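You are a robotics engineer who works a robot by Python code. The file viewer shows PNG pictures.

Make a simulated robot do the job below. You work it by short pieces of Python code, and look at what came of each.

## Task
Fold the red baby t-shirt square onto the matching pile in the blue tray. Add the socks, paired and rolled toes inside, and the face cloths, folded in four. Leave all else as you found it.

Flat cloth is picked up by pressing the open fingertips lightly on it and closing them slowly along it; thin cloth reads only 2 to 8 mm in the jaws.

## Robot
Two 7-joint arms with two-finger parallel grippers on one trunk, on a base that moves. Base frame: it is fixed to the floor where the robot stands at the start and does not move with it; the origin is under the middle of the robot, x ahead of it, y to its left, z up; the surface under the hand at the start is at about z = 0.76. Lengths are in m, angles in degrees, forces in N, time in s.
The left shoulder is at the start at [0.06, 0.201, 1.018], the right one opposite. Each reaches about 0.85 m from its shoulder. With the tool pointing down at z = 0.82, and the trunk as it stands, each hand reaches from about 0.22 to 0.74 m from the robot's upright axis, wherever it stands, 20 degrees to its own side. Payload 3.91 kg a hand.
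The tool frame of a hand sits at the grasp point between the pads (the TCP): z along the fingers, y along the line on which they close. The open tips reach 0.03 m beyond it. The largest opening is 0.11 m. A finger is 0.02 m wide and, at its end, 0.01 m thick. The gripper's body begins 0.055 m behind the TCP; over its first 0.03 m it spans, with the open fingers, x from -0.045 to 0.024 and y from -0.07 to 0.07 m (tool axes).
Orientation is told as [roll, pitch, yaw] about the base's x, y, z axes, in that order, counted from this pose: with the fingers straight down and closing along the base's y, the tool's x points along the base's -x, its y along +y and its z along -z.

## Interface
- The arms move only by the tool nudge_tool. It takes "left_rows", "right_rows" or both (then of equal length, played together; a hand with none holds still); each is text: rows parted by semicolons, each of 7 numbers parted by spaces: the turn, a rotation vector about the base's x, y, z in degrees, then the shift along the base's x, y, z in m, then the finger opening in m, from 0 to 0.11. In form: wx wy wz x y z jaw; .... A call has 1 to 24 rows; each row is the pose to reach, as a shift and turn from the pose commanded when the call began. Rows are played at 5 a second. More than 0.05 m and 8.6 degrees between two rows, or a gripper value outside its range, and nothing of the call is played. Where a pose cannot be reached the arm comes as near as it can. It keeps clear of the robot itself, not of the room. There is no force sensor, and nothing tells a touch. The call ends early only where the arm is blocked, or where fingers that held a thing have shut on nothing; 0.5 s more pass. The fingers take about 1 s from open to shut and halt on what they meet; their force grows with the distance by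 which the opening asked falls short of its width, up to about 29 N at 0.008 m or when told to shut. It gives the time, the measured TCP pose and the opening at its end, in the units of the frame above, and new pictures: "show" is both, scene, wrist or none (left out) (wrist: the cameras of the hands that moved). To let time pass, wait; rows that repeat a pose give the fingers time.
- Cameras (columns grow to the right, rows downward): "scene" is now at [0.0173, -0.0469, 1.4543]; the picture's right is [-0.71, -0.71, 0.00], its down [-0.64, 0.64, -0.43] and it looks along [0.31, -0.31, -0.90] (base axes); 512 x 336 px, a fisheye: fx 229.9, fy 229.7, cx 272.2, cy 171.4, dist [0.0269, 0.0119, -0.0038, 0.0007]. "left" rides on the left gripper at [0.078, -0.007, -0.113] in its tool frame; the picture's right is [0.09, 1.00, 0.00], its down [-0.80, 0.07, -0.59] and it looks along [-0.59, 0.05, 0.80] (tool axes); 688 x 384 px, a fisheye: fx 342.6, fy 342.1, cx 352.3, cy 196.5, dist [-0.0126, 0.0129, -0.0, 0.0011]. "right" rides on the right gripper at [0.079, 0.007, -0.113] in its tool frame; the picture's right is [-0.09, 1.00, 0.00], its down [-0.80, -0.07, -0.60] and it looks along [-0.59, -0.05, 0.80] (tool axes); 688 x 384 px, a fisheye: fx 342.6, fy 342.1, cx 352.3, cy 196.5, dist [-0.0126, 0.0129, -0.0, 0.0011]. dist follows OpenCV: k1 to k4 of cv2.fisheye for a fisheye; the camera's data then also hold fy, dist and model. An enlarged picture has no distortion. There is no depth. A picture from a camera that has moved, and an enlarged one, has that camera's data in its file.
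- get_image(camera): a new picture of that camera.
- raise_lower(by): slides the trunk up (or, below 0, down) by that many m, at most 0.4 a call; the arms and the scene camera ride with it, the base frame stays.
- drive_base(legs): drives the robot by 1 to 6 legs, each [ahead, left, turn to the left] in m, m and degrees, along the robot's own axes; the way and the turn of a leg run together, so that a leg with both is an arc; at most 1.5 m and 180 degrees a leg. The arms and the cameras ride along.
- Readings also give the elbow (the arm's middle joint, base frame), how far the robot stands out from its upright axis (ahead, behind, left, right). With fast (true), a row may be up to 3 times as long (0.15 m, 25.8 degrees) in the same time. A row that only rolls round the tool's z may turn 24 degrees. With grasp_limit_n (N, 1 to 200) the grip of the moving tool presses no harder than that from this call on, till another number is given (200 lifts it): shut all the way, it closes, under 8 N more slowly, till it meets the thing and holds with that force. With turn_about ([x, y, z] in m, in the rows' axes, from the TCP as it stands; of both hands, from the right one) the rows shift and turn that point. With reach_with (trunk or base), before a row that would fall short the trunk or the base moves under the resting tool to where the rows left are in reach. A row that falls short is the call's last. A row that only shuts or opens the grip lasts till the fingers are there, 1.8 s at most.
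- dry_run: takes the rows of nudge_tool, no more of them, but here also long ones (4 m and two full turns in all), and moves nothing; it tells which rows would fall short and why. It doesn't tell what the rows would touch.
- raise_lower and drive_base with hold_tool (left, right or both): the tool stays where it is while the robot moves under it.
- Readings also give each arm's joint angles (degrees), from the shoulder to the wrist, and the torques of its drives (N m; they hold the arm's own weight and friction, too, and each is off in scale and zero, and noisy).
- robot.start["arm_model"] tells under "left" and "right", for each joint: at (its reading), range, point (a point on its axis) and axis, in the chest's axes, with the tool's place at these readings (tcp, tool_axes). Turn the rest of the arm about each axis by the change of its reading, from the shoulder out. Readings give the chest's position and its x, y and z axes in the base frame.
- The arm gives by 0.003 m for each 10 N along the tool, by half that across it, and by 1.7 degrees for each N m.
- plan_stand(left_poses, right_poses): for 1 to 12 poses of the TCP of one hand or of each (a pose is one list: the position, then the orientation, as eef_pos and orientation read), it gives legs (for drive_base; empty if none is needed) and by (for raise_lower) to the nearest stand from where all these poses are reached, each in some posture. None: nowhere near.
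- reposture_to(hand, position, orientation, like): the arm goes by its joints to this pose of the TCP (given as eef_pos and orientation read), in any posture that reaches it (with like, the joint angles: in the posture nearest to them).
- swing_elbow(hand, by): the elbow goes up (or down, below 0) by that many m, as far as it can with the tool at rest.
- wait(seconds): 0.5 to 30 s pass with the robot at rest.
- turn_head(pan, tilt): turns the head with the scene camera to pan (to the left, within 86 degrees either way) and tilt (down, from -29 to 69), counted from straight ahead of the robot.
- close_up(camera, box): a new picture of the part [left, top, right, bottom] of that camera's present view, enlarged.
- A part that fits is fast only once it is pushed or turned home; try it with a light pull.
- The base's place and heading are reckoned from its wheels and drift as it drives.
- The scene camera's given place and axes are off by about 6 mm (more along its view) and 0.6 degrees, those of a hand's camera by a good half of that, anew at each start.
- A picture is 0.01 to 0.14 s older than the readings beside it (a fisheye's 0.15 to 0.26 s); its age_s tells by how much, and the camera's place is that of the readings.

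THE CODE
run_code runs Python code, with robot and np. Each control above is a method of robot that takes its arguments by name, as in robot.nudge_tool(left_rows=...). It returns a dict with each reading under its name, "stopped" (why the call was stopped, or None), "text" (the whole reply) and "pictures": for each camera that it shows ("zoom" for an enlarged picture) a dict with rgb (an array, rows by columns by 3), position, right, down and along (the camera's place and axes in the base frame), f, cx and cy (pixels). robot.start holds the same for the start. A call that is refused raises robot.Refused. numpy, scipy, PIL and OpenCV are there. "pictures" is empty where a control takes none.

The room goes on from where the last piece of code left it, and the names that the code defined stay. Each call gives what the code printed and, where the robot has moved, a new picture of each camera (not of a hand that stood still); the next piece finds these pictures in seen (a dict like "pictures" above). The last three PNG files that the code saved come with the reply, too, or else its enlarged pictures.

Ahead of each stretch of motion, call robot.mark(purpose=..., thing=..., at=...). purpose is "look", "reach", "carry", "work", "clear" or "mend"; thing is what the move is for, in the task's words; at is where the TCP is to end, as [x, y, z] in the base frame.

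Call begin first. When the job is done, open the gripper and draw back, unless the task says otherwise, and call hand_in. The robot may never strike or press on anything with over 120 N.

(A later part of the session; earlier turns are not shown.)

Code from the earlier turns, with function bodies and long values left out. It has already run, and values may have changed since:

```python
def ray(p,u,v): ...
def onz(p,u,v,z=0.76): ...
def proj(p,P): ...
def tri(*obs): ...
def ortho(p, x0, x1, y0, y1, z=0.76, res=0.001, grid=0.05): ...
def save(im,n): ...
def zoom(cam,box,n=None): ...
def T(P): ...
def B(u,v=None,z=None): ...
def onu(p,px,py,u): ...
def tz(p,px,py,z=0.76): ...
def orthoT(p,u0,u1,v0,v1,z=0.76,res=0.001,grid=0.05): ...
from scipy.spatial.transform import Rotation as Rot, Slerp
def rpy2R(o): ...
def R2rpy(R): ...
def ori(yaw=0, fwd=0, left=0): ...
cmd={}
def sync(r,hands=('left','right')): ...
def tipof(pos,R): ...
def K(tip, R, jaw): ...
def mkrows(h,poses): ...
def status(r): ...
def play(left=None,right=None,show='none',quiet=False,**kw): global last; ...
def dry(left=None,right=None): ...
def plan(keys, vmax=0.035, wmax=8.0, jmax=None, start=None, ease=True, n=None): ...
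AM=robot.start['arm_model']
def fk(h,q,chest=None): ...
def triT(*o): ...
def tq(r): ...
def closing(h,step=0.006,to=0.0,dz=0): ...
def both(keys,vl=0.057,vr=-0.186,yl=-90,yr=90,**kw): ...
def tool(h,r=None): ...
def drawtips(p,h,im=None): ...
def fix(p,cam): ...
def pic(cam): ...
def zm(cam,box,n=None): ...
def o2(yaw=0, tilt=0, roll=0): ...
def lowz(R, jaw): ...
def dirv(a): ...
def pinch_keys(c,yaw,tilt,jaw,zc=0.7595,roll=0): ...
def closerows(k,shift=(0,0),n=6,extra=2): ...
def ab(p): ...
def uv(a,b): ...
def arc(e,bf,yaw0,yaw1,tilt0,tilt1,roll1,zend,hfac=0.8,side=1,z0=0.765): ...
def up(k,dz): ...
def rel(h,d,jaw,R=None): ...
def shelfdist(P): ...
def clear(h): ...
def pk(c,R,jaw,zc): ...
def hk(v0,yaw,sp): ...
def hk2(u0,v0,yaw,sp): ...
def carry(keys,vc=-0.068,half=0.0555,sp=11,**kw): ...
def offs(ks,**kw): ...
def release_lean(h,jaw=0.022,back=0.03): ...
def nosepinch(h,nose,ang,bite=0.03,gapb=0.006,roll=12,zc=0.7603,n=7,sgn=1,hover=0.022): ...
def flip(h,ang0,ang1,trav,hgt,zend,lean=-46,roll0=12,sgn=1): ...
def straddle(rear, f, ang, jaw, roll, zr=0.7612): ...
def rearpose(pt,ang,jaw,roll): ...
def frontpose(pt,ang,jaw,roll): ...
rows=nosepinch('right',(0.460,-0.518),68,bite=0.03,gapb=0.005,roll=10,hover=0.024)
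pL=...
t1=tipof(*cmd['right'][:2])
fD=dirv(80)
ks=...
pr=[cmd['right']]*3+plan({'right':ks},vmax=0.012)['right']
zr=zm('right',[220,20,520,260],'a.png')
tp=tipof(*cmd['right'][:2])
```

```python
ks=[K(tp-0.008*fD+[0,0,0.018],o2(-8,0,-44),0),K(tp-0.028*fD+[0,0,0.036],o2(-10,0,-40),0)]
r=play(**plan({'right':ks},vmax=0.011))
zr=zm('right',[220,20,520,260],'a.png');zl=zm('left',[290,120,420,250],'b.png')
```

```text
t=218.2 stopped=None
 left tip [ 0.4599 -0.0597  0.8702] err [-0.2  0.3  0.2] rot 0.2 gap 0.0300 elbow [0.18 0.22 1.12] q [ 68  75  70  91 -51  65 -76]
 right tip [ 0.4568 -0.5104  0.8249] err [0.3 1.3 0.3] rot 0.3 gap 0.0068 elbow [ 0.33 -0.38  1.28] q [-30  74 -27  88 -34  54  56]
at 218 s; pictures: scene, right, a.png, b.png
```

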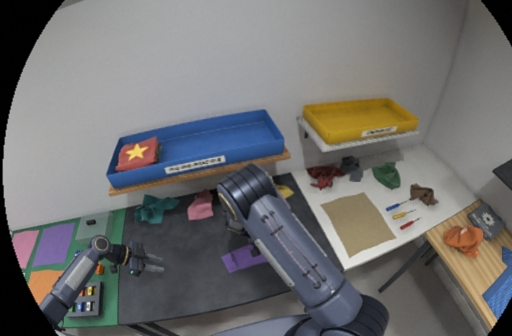

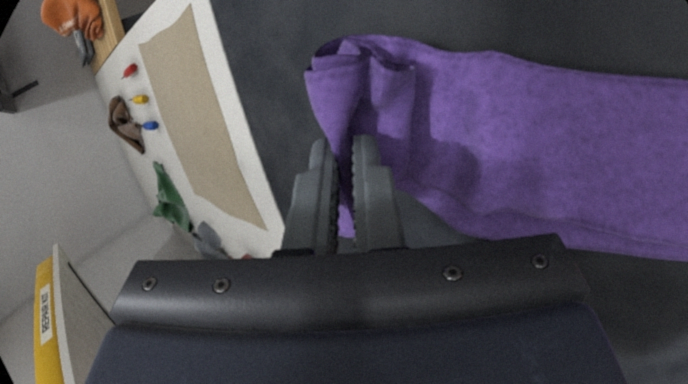

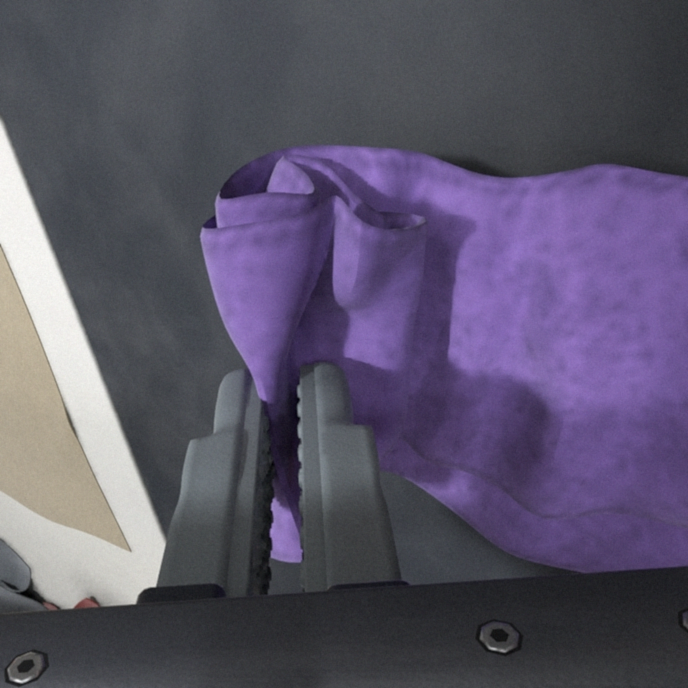

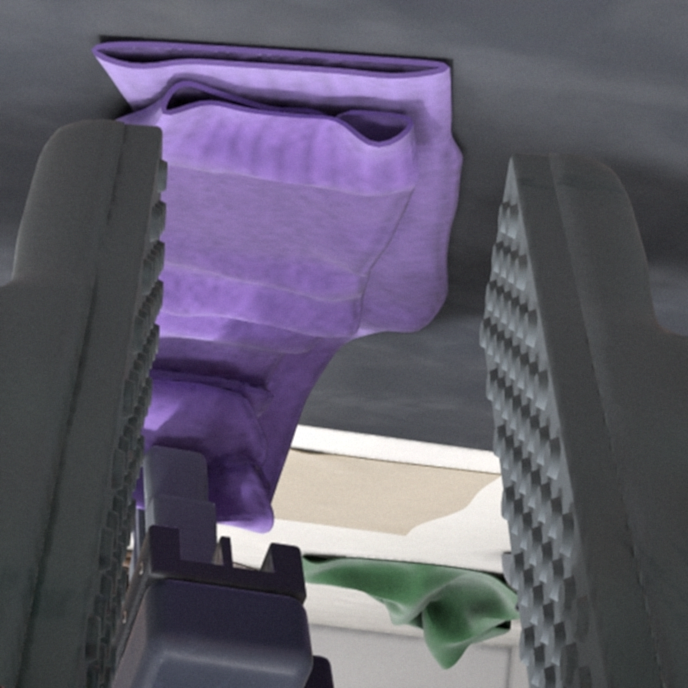

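```python
ks=[K((0.462,-0.492,0.824),o2(-6,0,-58),0),K((0.467,-0.470,0.814),o2(-2,0,-67),0),K((0.470,-0.450,0.803),o2(2,0,-65),0)]
pl=plan({'right':ks},vmax=0.009,wmax=6); dry(**pl)
r=play(**pl)
zr=zm('right',[220,20,520,260],'a.png');zl=zm('left',[290,120,420,250],'b.png')
```

```text
every row is in reach
t=221.3 stopped=None
 left tip [ 0.4599 -0.0595  0.8702] err [-0.2  0.5  0.2] rot 0.2 gap 0.0300 elbow [0.18 0.22 1.12] q [ 68  75  70  91 -51  65 -76]
 right tip [ 0.4706 -0.4494  0.8026] err [ 0.6  0.6 -0.4] rot 0.1 gap 0.0066 elbow [ 0.31 -0.28  1.17] q [-41  98 -29  68 -38  75  59]
at 221 s; pictures: scene, right, a.png, b.png
```

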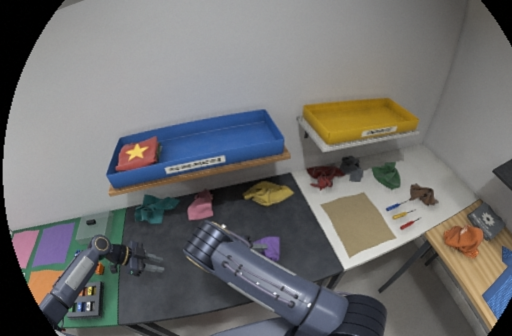

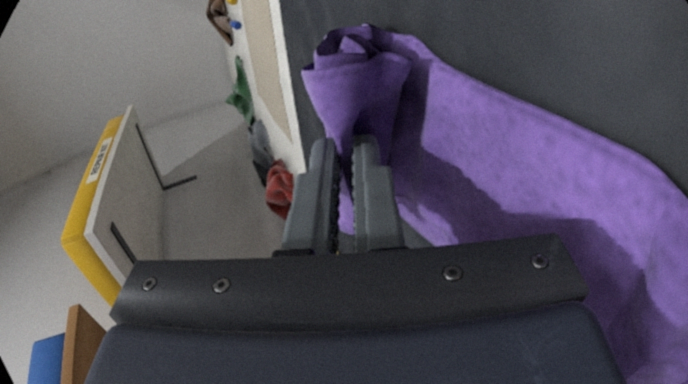

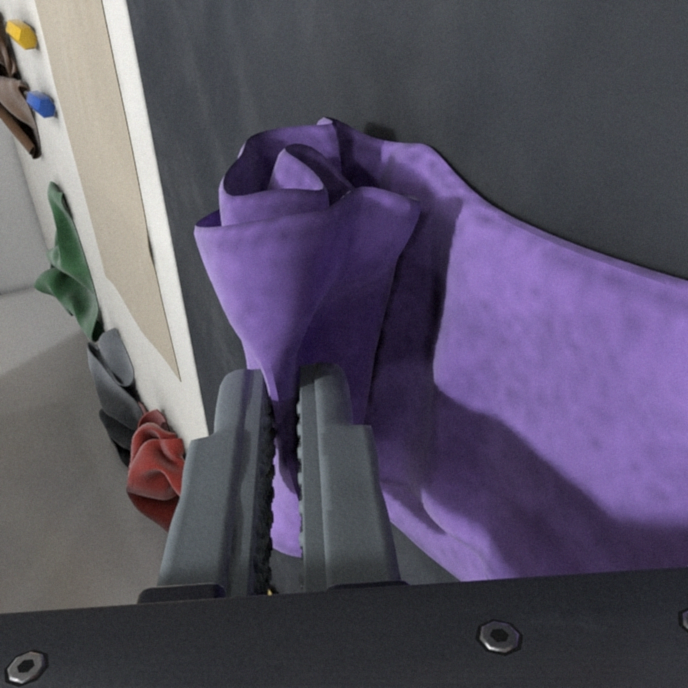

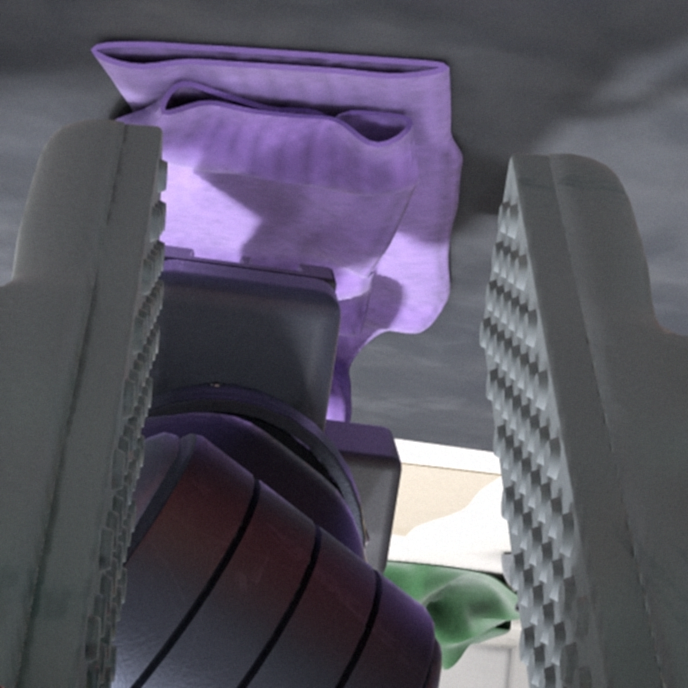

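```python
tp=tipof(*cmd['right'][:2]);print('tips',tp,T(zr['position']))
for n,p_ in dict(front=(418,203),front2=(370,420),crease=(345,190),rear=(245,140),hinge=(325,120),nose=(195,230),hump=(465,195),hump2=(436,370)).items():
    print(n,[tz(zr,*p_,z).round(3).tolist() for z in (.765,.775,.79)])
```

```text
tips [ 0.47  -0.45   0.803] [ 0.387  -0.3196  0.8536]
front [[0.431, -0.451, 0.765], [0.426, -0.436, 0.775], [0.419, -0.414, 0.79]]
front2 [[0.502, -0.473, 0.765], [0.489, -0.456, 0.775], [0.47, -0.43, 0.79]]
crease [[0.436, -0.486, 0.765], [0.43, -0.467, 0.775], [0.422, -0.439, 0.79]]
rear [[0.434, -0.559, 0.765], [0.428, -0.532, 0.775], [0.42, -0.491, 0.79]]
hinge [[0.42, -0.496, 0.765], [0.416, -0.476, 0.775], [0.411, -0.446, 0.79]]
nose [[0.485, -0.643, 0.765], [0.474, -0.607, 0.775], [0.458, -0.552, 0.79]]
hump [[0.426, -0.434, 0.765], [0.422, -0.421, 0.775], [0.415, -0.402, 0.79]]
hump2 [[0.469, -0.44, 0.765], [0.46, -0.426, 0.775], [0.446, -0.406, 0.79]]
at 221 s; pictures: none, as the robot has not moved
```

```python
ks=[K((0.470,-0.438,0.804),o2(4,0,-65),0),K((0.469,-0.428,0.801),o2(5,0,-63),0)]
r=play(**plan({'right':ks},vmax=0.006))
zr=zm('right',[220,20,520,260],'a.png')
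ks=release_lean('right',jaw=0.02,back=0.035)+[K((0.468,-0.41,0.845),o2(5,0,-32),0.03),K((0.468,-0.46,0.822),o2(3,0,8),0.04)]
r=play(**plan({'right':ks},vmax=[0.004,0.003,0.012,0.02,0.02]))
zr=zm('right',[200,0,540,260],'b.png');z5=zm('scene',[222,212,302,292],'c.png')
```

```text
t=222.6 stopped=None
 left tip [ 0.4599 -0.0595  0.8702] err [-0.2  0.5  0.2] rot 0.2 gap 0.0300 elbow [0.18 0.22 1.12] q [ 68  75  70  91 -51  65 -76]
 right tip [ 0.4694 -0.4271  0.8006] err [ 0.5  0.9 -0.4] rot 0.2 gap 0.0066 elbow [ 0.3  -0.27  1.18] q [-43  97 -28  68 -38  74  59]
t=226.6 stopped=None
 left tip [ 0.4598 -0.0599  0.8702] err [-0.2  0.1  0.2] rot 0.2 gap 0.0300 elbow [0.18 0.22 1.12] q [ 68  75  70  91 -51  65 -77]
 right tip [ 0.4683 -0.4596  0.822 ] err [ 0.3  0.6 -0. ] rot 0.4 gap 0.0406 elbow [ 0.33 -0.58  1.32] q [  3  54   1  99 -27  29  18]
at 227 s; pictures: scene, right, a.png, b.png, c.png
```

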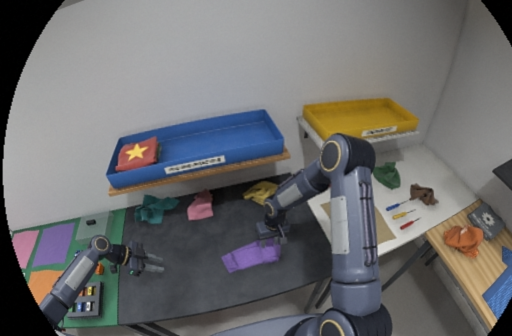

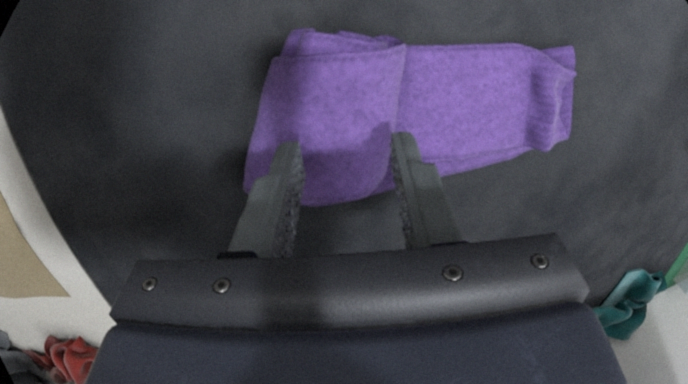

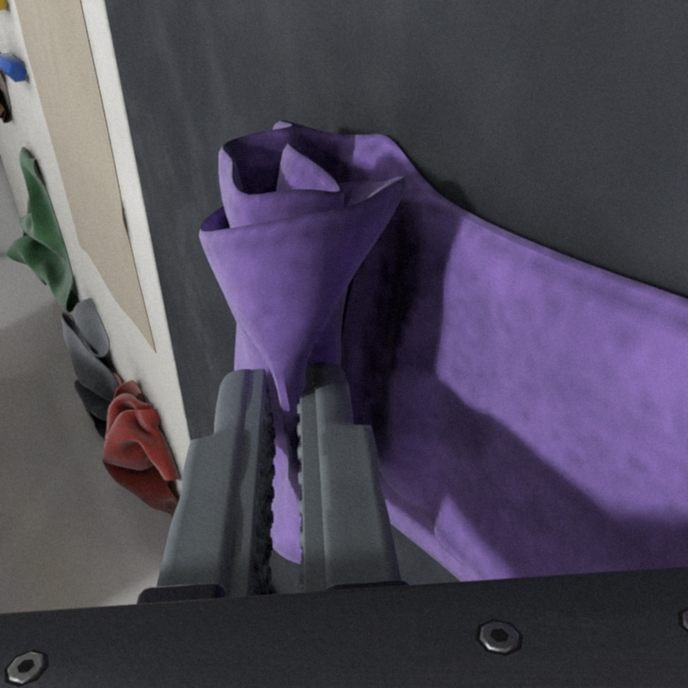

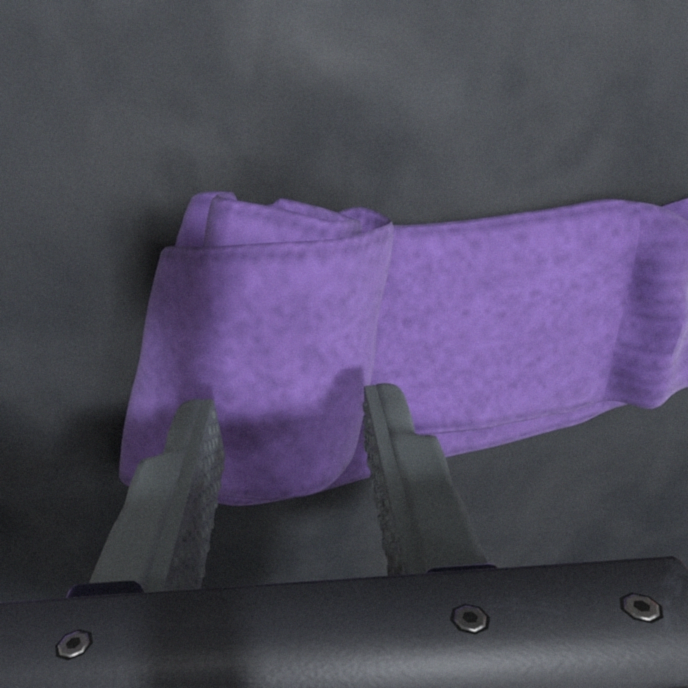

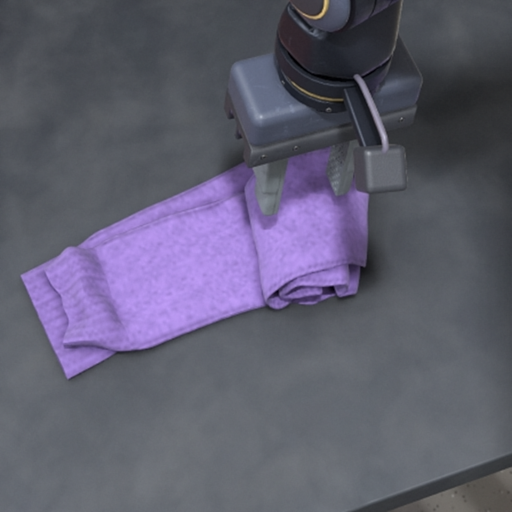

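```python
z7=zm('scene',[258,245,288,270],'a.png');z6=zm('right',[255,10,425,100],'b.png')
save(orthoT(z5,0.38,0.58,-0.56,-0.24,z=0.775,res=0.0005,grid=0.02),'c.png')
print('top rear near',triT((zr,163,248),(z5,365,265)),'top front near',triT((zr,392,223),(z5,268,297)))
print('cuff',tz(z5,68,378,.762),tz(z5,22,275,.762))
for z in (.77,.78,.79): print(z,tz(zr,140,370,z),tz(zr,120,480,z),tz(zr,372,350,z),tz(zr,345,470,z),tz(zr,230,503,z))
```

```text
top rear near (array([ 0.4264, -0.4918,  0.7873]), [0.0001, 0.0001]) top front near (array([ 0.4234, -0.4234,  0.7904]), [0.0008, 0.0008])
cuff [ 0.4261 -0.2876  0.762 ] [ 0.5049 -0.2694  0.762 ]
0.77 [ 0.4706 -0.509   0.77  ] [ 0.5173 -0.5263  0.77  ] [ 0.4703 -0.4227  0.77  ] [ 0.5238 -0.4322  0.77  ] [ 0.535  -0.4831  0.77  ]
0.78 [ 0.4665 -0.5072  0.78  ] [ 0.5108 -0.5236  0.78  ] [ 0.4661 -0.4254  0.78  ] [ 0.5169 -0.4343  0.78  ] [ 0.5275 -0.4826  0.78  ]
0.79 [ 0.4623 -0.5054  0.79  ] [ 0.5042 -0.5209  0.79  ] [ 0.462 -0.428  0.79 ] [ 0.51   -0.4365  0.79  ] [ 0.52   -0.4821  0.79  ]
at 227 s; pictures: a.png, b.png, c.png
```

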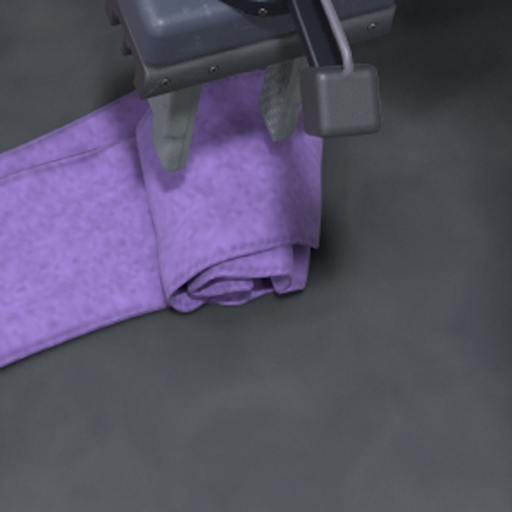

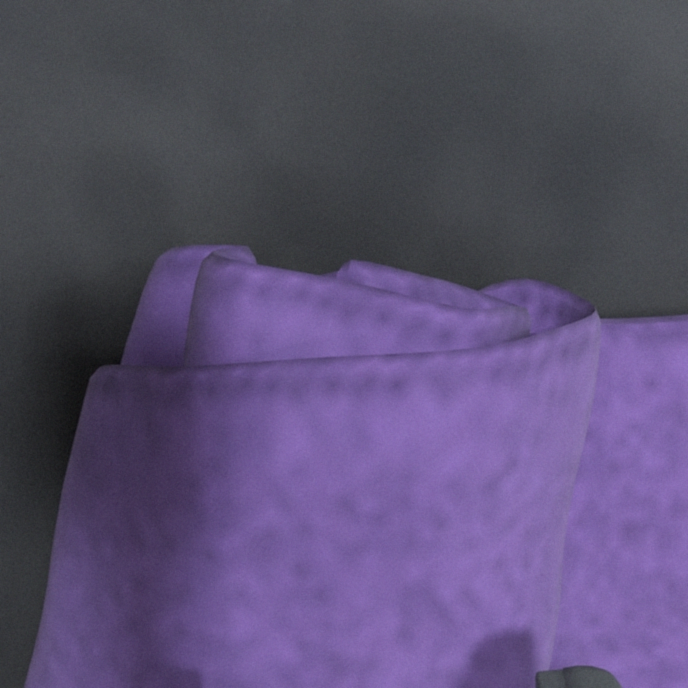

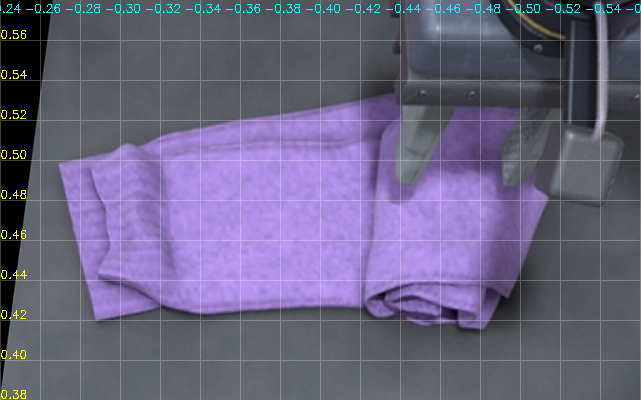

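```python
rows=nosepinch('right',(0.468,-0.508),80,bite=0.04,gapb=0.007,roll=10,hover=0.032,n=8)
r=play(right=rows)
zr=zm('right',[220,20,520,260],'a.png');z7=zm('scene',[245,228,295,278],'b.png')
```

```text
t=230.5 stopped=None
 left tip [ 0.4598 -0.0599  0.8703] err [-0.2  0.1  0.3] rot 0.2 gap 0.0300 elbow [0.18 0.22 1.12] q [ 68  75  70  91 -51  65 -77]
 right tip [ 0.4752 -0.4736  0.7711] err [ 1.1 -0.3  2.3] rot 0.2 gap 0.0076 elbow [ 0.35 -0.59  1.28] q [  7  61  -2  96 -23  21  23]
at 231 s; pictures: scene, right, a.png, b.png
```

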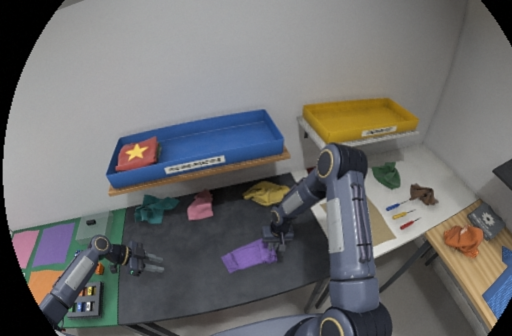

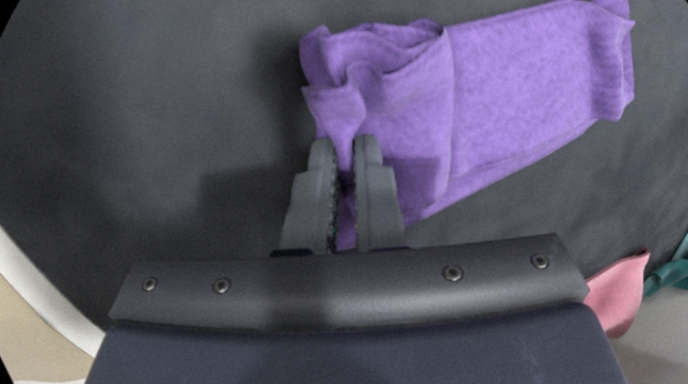

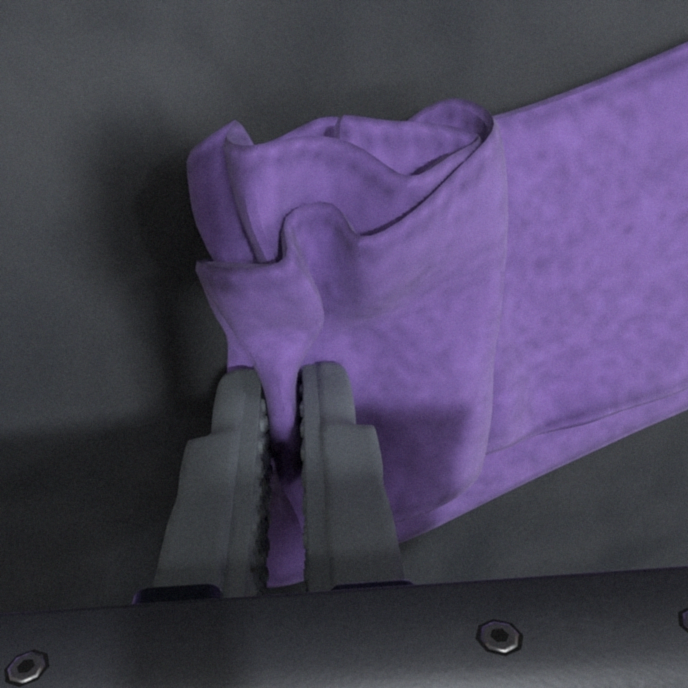

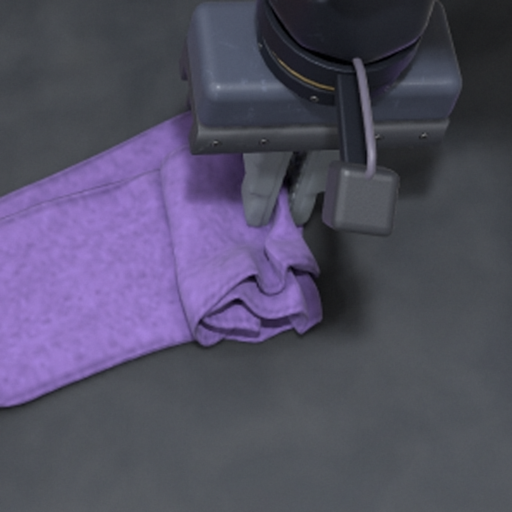

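```python
t1=tipof(*cmd['right'][:2]);fD=dirv(95)
ks=[K(t1+a*fD+[0,0,z],o2(y,0,ro),0) for a,z,y,ro in [(0.002,0.022,-9,-8),(0.012,0.040,-5,-35),(0.033,0.049,1,-58),(0.060,0.046,7,-66),(0.084,0.036,12,-64)]]
pl=plan({'right':ks},vmax=0.011); dry(**pl)
r=play(**pl)
zr=zm('right',[220,0,520,260],'a.png');zl=zm('left',[290,120,420,250],'b.png')
```

```text
every row is in reach
t=236.2 stopped=None
 left tip [ 0.4599 -0.0596  0.8702] err [-0.2  0.4  0.2] rot 0.2 gap 0.0300 elbow [0.18 0.22 1.12] q [ 68  75  70  91 -51  65 -76]
 right tip [ 0.4669 -0.3886  0.8049] err [0.2 1.2 0.1] rot 0.2 gap 0.0062 elbow [ 0.27 -0.24  1.17] q [-50 100 -29  68 -36  73  57]
at 236 s; pictures: scene, right, a.png, b.png
```

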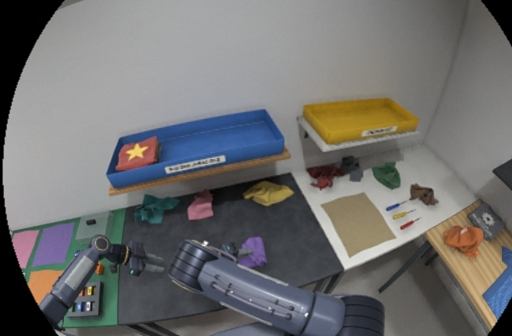

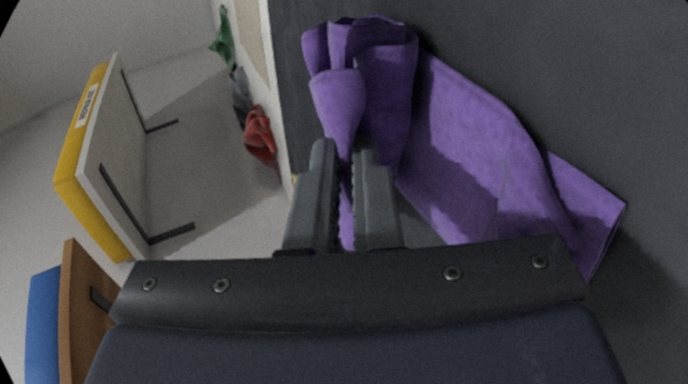

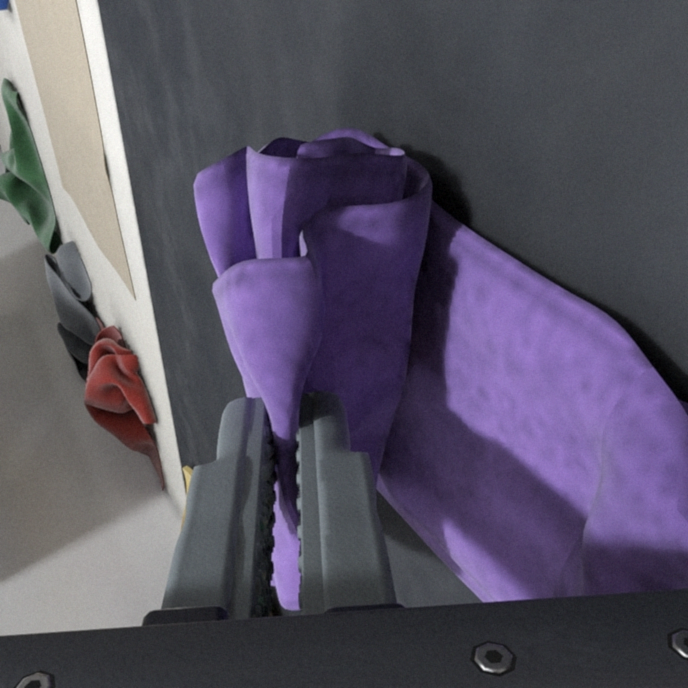

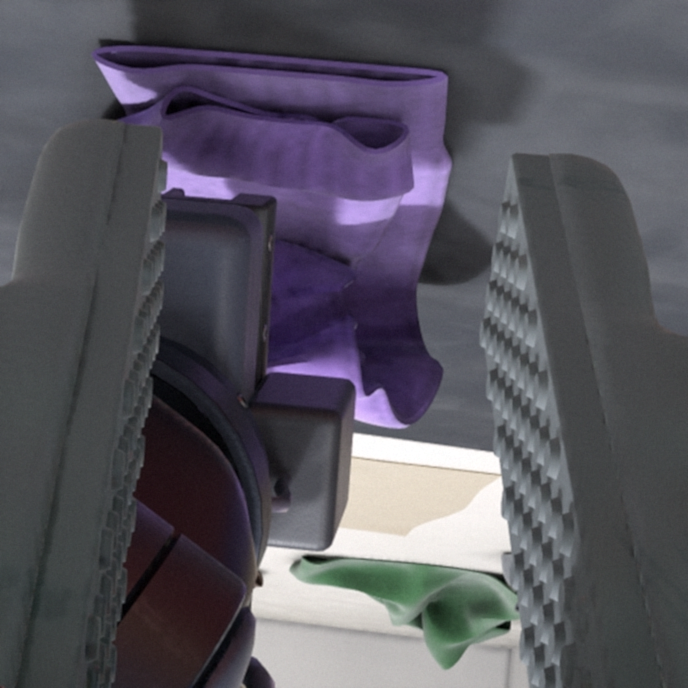

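```python
tp=tipof(*cmd['right'][:2]);print('tips',tp)
for n,p_ in dict(front=(430,185),front2=(410,340),front3=(380,470),hinge=(350,132)).items():
    print(n,[tz(zr,*p_,z).round(3).tolist() for z in (.768,.778)])
ks=release_lean('right',jaw=0.02,back=0.04)+[K((0.462,-0.365,0.855),o2(10,0,-32),0.03),K((0.468,-0.415,0.83),o2(8,0,8),0.046)]
r=play(**plan({'right':ks},vmax=[0.004,0.003,0.012,0.02,0.02]))
zr=zm('right',[200,0,540,260],'a.png');z5=zm('scene',[215,222,285,292],'b.png')
save(orthoT(z5,0.38,0.58,-0.52,-0.24,z=0.775,res=0.0005,grid=0.02),'c.png')
```

```text
tips [ 0.4668 -0.3898  0.8048]
front [[0.416, -0.392, 0.768], [0.41, -0.379, 0.778]]
front2 [[0.453, -0.391, 0.768], [0.443, -0.378, 0.778]]
front3 [[0.503, -0.396, 0.768], [0.488, -0.383, 0.778]]
hinge [[0.415, -0.427, 0.768], [0.409, -0.41, 0.778]]
t=239.9 stopped=None
 left tip [ 0.4598 -0.0596  0.8703] err [-0.3  0.4  0.3] rot 0.2 gap 0.0300 elbow [0.18 0.22 1.12] q [ 68  75  70  91 -51  65 -76]
 right tip [ 0.4688 -0.4147  0.8304] err [0.8 0.4 0.4] rot 0.2 gap 0.0442 elbow [ 0.33 -0.55  1.32] q [ -4  56  -1  98 -23  30  16]
at 240 s; pictures: scene, right, a.png, b.png, c.png
```

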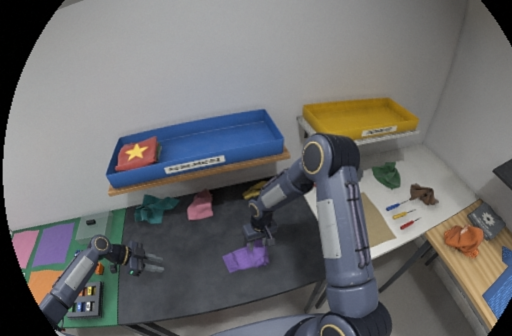

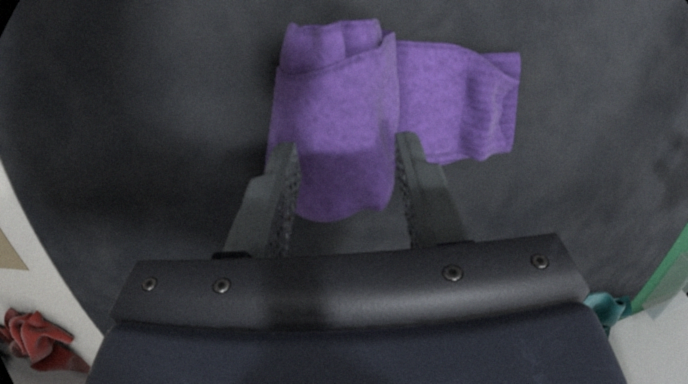

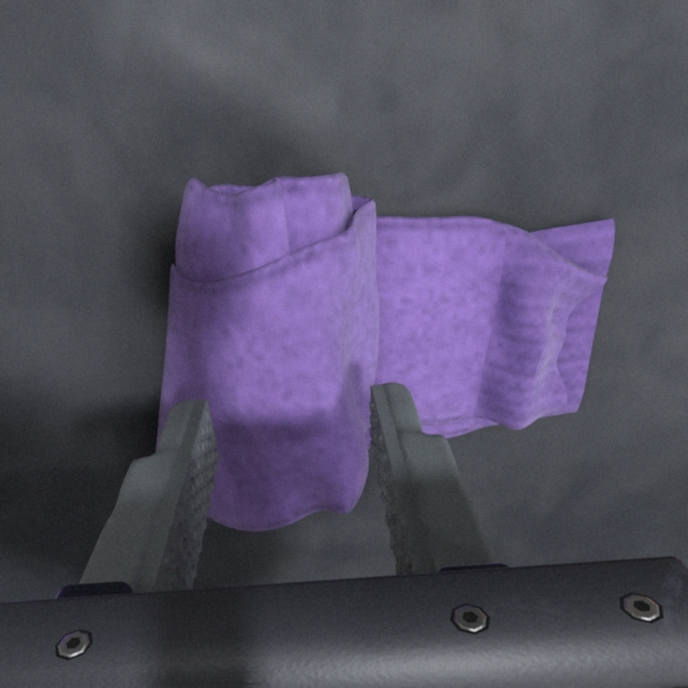

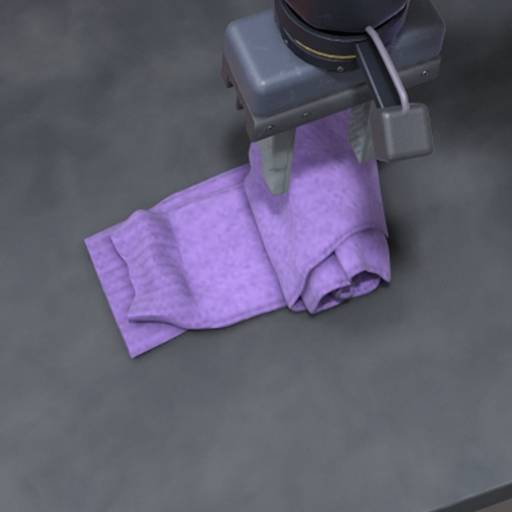

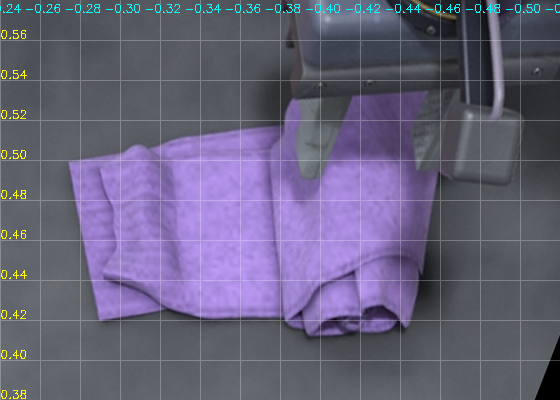

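```python
z7=zm('scene',[248,250,276,274],'a.png');z6=zm('right',[265,5,405,95],'b.png')
print(triT((zr,172,264),(z5,387,234)),triT((zr,373,201),(z5,290,306)),triT((zr,345,174),(z5,311,313)),triT((zr,192,179),(z5,389,280)))
for z in (.775,.79,.80): print(z,tz(zr,165,370,z),tz(zr,378,340,z),tz(zr,350,512,z),tz(zr,250,530,z))
```

```text
(array([ 0.4331, -0.4474,  0.7993]), [0.0002, 0.0002]) (array([ 0.4178, -0.3836,  0.7795]), [0.0008, 0.0008]) (array([ 0.4103, -0.3939,  0.7799]), [0.0004, 0.0004]) (array([ 0.4123, -0.4413,  0.7864]), [0.0004, 0.0004])
0.775 [ 0.4766 -0.4549  0.775 ] [ 0.465  -0.3748  0.775 ] [ 0.5477 -0.3768  0.775 ] [ 0.5557 -0.4234  0.775 ]
0.79 [ 0.4701 -0.4535  0.79  ] [ 0.4594 -0.3794  0.79  ] [ 0.5358 -0.3813  0.79  ] [ 0.5432 -0.4243  0.79  ]
0.8 [ 0.4658 -0.4525  0.8   ] [ 0.4557 -0.3825  0.8   ] [ 0.5279 -0.3843  0.8   ] [ 0.5349 -0.425   0.8   ]
at 240 s; pictures: a.png, b.png
```

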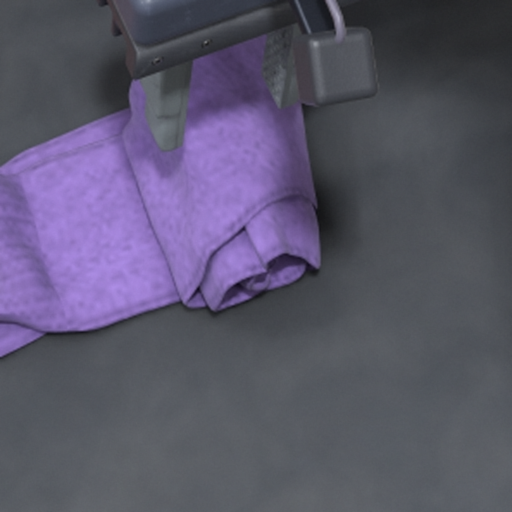

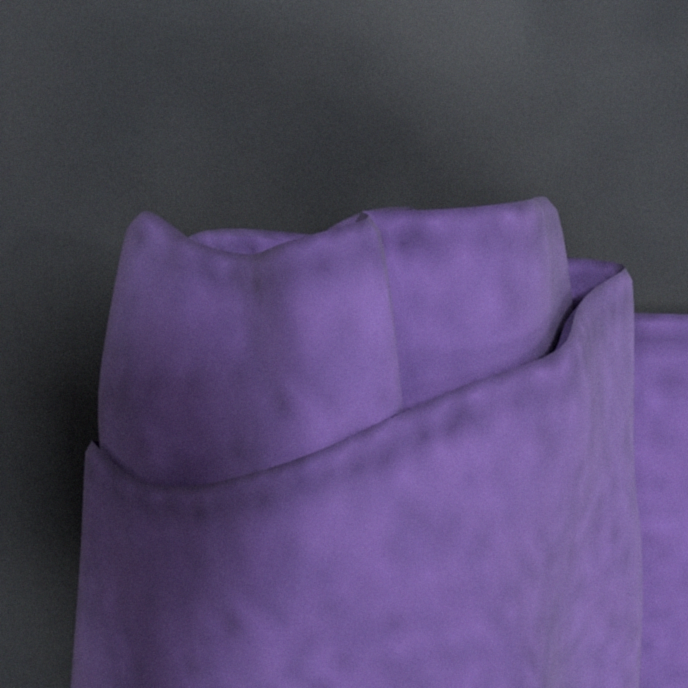

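```python
rows=nosepinch('right',(0.471,-0.456),90,bite=0.04,gapb=0.007,roll=10,hover=0.042,n=8)
r=play(right=rows)
z6=zm('right',[220,0,520,260],'b.png')
t1=tipof(*cmd['right'][:2]);fD=dirv(98)
ks=[K(t1+a*fD+[0,0,z],o2(y,0,ro),0) for a,z,y,ro in [(0.003,0.022,1,-8),(0.016,0.042,3,-35),(0.042,0.053,6,-58),(0.075,0.050,9,-66),(0.108,0.038,12,-65)]]
pl=plan({'right':ks},vmax=0.012); dry(**pl)
r=play(**pl)
zr=zm('right',[220,0,520,260],'a.png');zl=zm('left',[290,110,420,250],'c.png')
```

```text
t=243.9 stopped=None
 left tip [ 0.4596 -0.0598  0.8703] err [-0.4  0.2  0.3] rot 0.2 gap 0.0300 elbow [0.18 0.22 1.12] q [ 68  75  70  91 -51  65 -76]
 right tip [ 0.4725 -0.422   0.7733] err [ 1.5 -1.   4.6] rot 0.2 gap 0.0096 elbow [ 0.36 -0.55  1.28] q [ -1  63  -3  95 -20  23  18]
every row is in reach
t=247.4 stopped=None
 left tip [ 0.4599 -0.0596  0.8702] err [-0.2  0.4  0.2] rot 0.2 gap 0.0300 elbow [0.18 0.22 1.12] q [ 68  75  70  91 -51  65 -76]
 right tip [ 0.4562 -0.3133  0.8062] err [ 0.3  0.7 -0.6] rot 0.2 gap 0.0082 elbow [ 0.24 -0.22  1.14] q [-55 106 -30  54 -29  84  52]
at 248 s; pictures: scene, right, b.png, a.png, c.png
```

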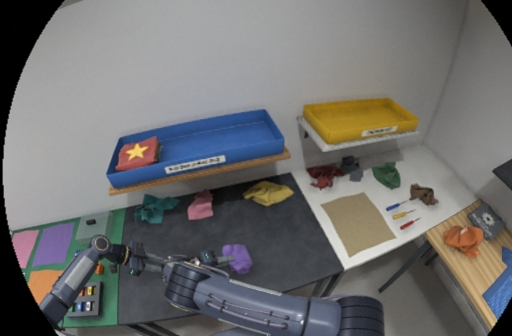

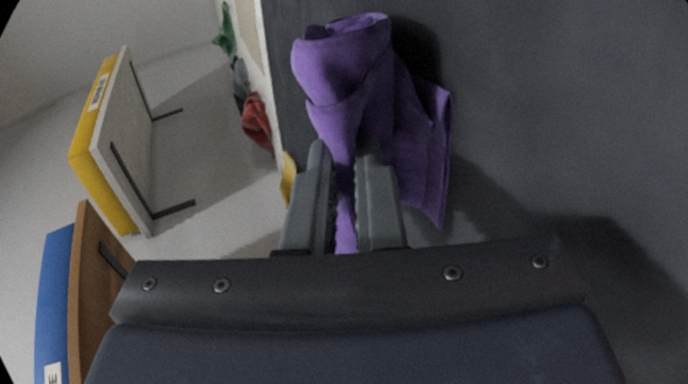

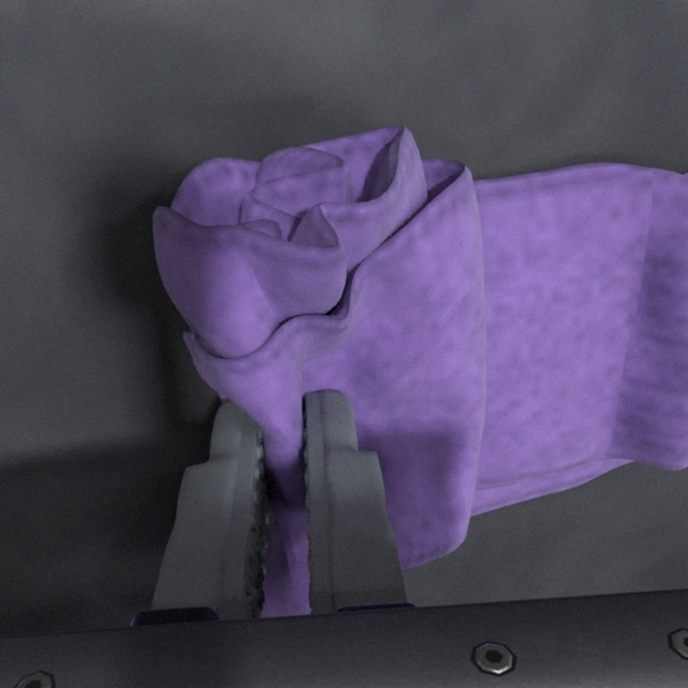

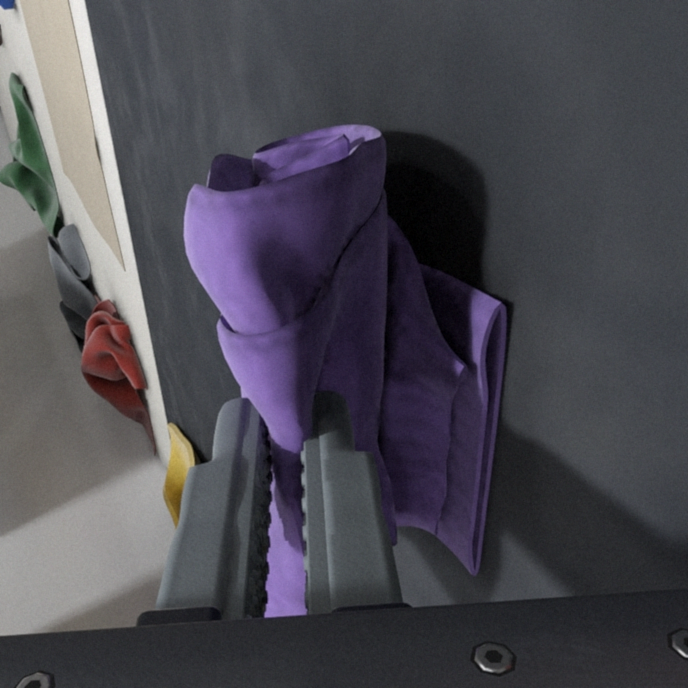

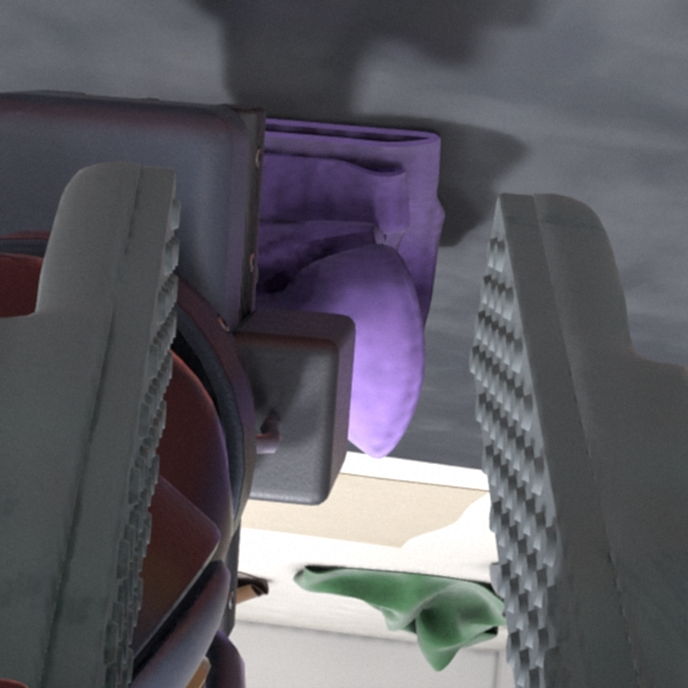

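```python
ks=release_lean('right',jaw=0.022,back=0.04)+[K((0.452,-0.295,0.86),o2(10,0,-32),0.04),K((0.456,-0.335,0.84),o2(8,0,4),0.07)]
r=play(**plan({'right':ks},vmax=[0.004,0.003,0.012,0.02,0.02]))
zr=zm('right',[200,0,540,260],'a.png');z5=zm('scene',[205,228,270,293],'b.png')
save(orthoT(z5,0.36,0.58,-0.46,-0.22,z=0.78,res=0.0004,grid=0.02),'c.png')
```

```text
t=251.2 stopped=None
 left tip [ 0.4597 -0.0593  0.8702] err [-0.3  0.7  0.2] rot 0.2 gap 0.0300 elbow [0.18 0.22 1.12] q [ 68  75  70  91 -51  65 -76]
 right tip [ 0.456  -0.3335  0.84  ] err [-0.   1.6 -0. ] rot 0.2 gap 0.0702 elbow [ 0.32 -0.46  1.34] q [-23  60  -8  96 -16  31  24]
at 251 s; pictures: scene, right, a.png, b.png, c.png
```

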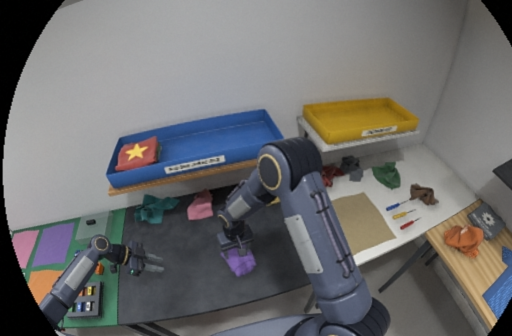

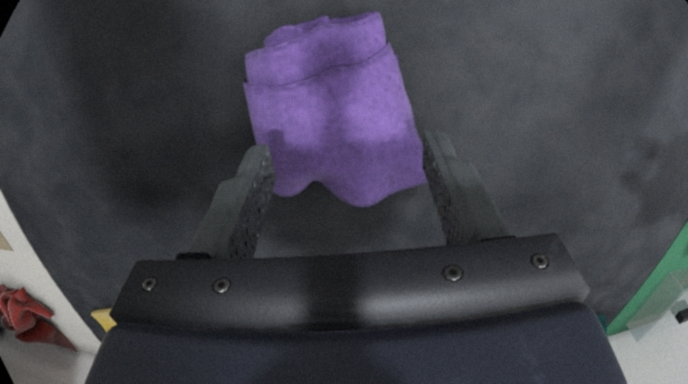

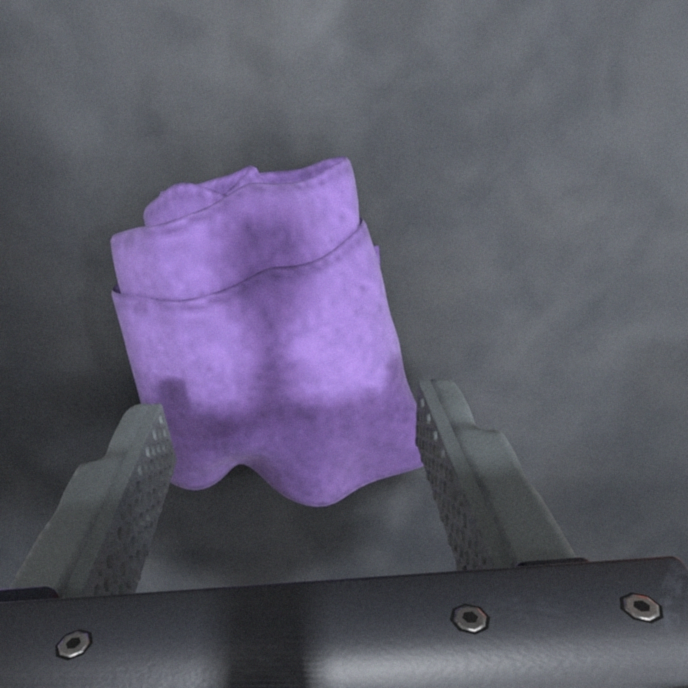

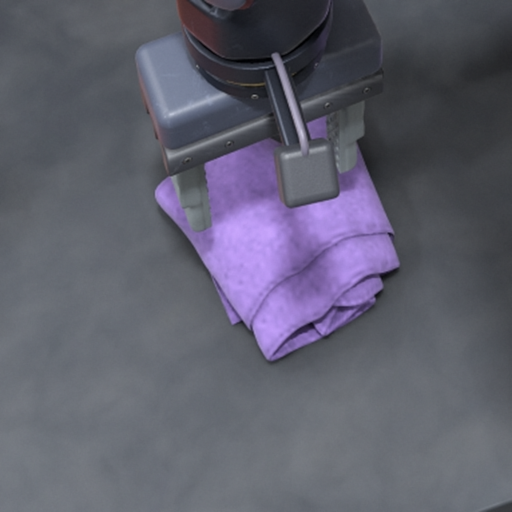

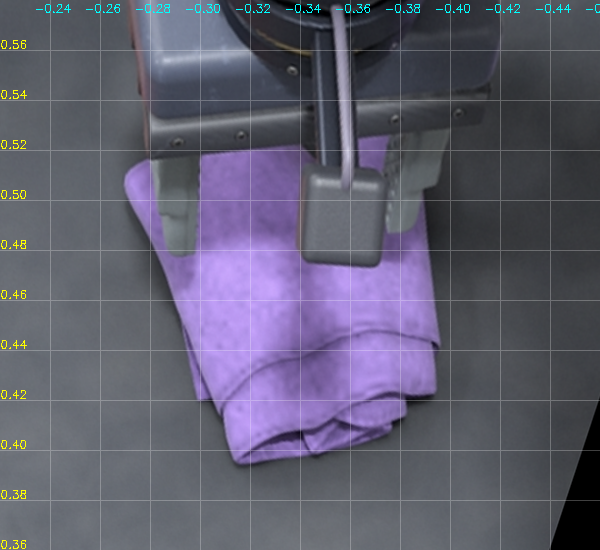

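```python
z7=zm('scene',[228,255,260,283],'a.png')
print(triT((zr,113,291),(z5,393,234)),triT((zr,363,222),(z5,250,325)),triT((zr,347,158),(z5,270,361)),triT((zr,378,247),(z5,233,324)))
for z in (.775,.785,.795): print(z,tz(zr,395,335,z),tz(zr,420,465,z),tz(zr,135,370,z))
from scipy.optimize import least_squares
def ik(h,pos,R,q0,w=None,chest=None):
    rg=np.array(AM[h]['range']);q0=np.array(q0,float)
    def f(q):
        _,t,Rq=fk(h,q,chest)
        return np.r_[(t-pos)*1000,np.degrees(Rot.from_matrix(Rq@R.T).as_rotvec())*3,(q-q0)*0.01*(1 if w is None else w)]
    s=least_squares(f,np.clip(q0,rg[:,0]+.5,rg[:,1]-.5),bounds=(rg[:,0],rg[:,1]))
    return s.x.round(0),np.linalg.norm(s.fun[:6]).round(1)
def spinR(yaw,tilt,spin): return o2(yaw,tilt)@Rot.from_euler('z',spin,degrees=True).as_matrix()
for yaw,tip in [(90,(0.45,-0.36,0.95)),(45,(0.48,-0.38,0.95)),(20,(0.50,-0.40,0.92))]:
    k=K(tip,spinR(yaw,55,0),0); q,e=ik('right',k[0],k[1],[0,50,0,100,-30,0,0]); print(yaw,q,e,T(fk('right',q)[0][3]).round(2))
```

```text
(array([ 0.4377, -0.3938,  0.7859]), [0.0014, 0.0014]) (array([ 0.411 , -0.3093,  0.7916]), [0.0008, 0.0008]) (array([ 0.3943, -0.3151,  0.7805]), [0.0003, 0.0003]) (array([ 0.4217, -0.2999,  0.775 ]), [0.0008, 0.0008])
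0.775 [ 0.4532 -0.2894  0.775 ] [ 0.514  -0.2682  0.775 ] [ 0.4703 -0.3913  0.775 ]
0.785 [ 0.4496 -0.2921  0.785 ] [ 0.5075 -0.2719  0.785 ] [ 0.4659 -0.389   0.785 ]
0.795 [ 0.4459 -0.2947  0.795 ] [ 0.5009 -0.2755  0.795 ] [ 0.4614 -0.3868  0.795 ]
90 [ 50.  65.  59. 104. -26.  40. -79.] 0.0 [ 0.25 -0.77  1.19]
45 [ 11.  40.   5. 126. -48. -30.  -9.] 0.0 [ 0.27 -0.63  1.37]
20 [ -9.  49.  -9. 129.  -8. -49. -15.] 0.0 [ 0.31 -0.54  1.36]
at 251 s; pictures: a.png
```

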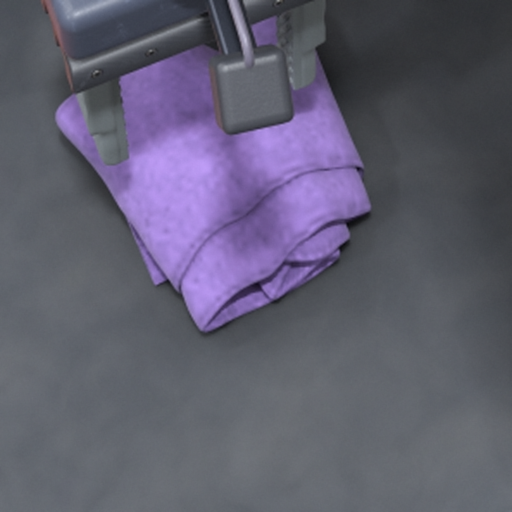

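```python
import time, inspect
p=pic('scene'); 
from PIL import Image
Image.fromarray(p['rgb']).resize((1536,1008),Image.LANCZOS).save('s.png')
pr=pic('right'); Image.fromarray(pr['rgb']).resize((1376,768),Image.LANCZOS).save('r.png')
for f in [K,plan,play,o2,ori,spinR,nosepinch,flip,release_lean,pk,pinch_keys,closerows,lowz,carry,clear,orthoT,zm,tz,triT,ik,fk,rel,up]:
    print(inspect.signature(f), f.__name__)
```

```text
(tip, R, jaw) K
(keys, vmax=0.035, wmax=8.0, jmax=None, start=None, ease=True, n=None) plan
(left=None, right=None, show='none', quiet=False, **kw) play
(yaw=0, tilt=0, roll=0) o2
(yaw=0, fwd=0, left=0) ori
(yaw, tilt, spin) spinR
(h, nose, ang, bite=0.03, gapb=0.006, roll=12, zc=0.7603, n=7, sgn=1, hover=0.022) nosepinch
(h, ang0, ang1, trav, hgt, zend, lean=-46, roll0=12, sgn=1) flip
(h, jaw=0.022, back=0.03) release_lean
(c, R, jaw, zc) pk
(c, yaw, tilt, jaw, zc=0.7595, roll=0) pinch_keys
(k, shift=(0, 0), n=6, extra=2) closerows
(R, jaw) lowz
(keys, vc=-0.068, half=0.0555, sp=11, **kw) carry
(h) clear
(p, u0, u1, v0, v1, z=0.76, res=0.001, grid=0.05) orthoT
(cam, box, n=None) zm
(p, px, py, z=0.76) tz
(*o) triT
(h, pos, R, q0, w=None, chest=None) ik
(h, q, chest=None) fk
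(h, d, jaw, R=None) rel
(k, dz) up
at 251 s; pictures: s.png, r.png
```

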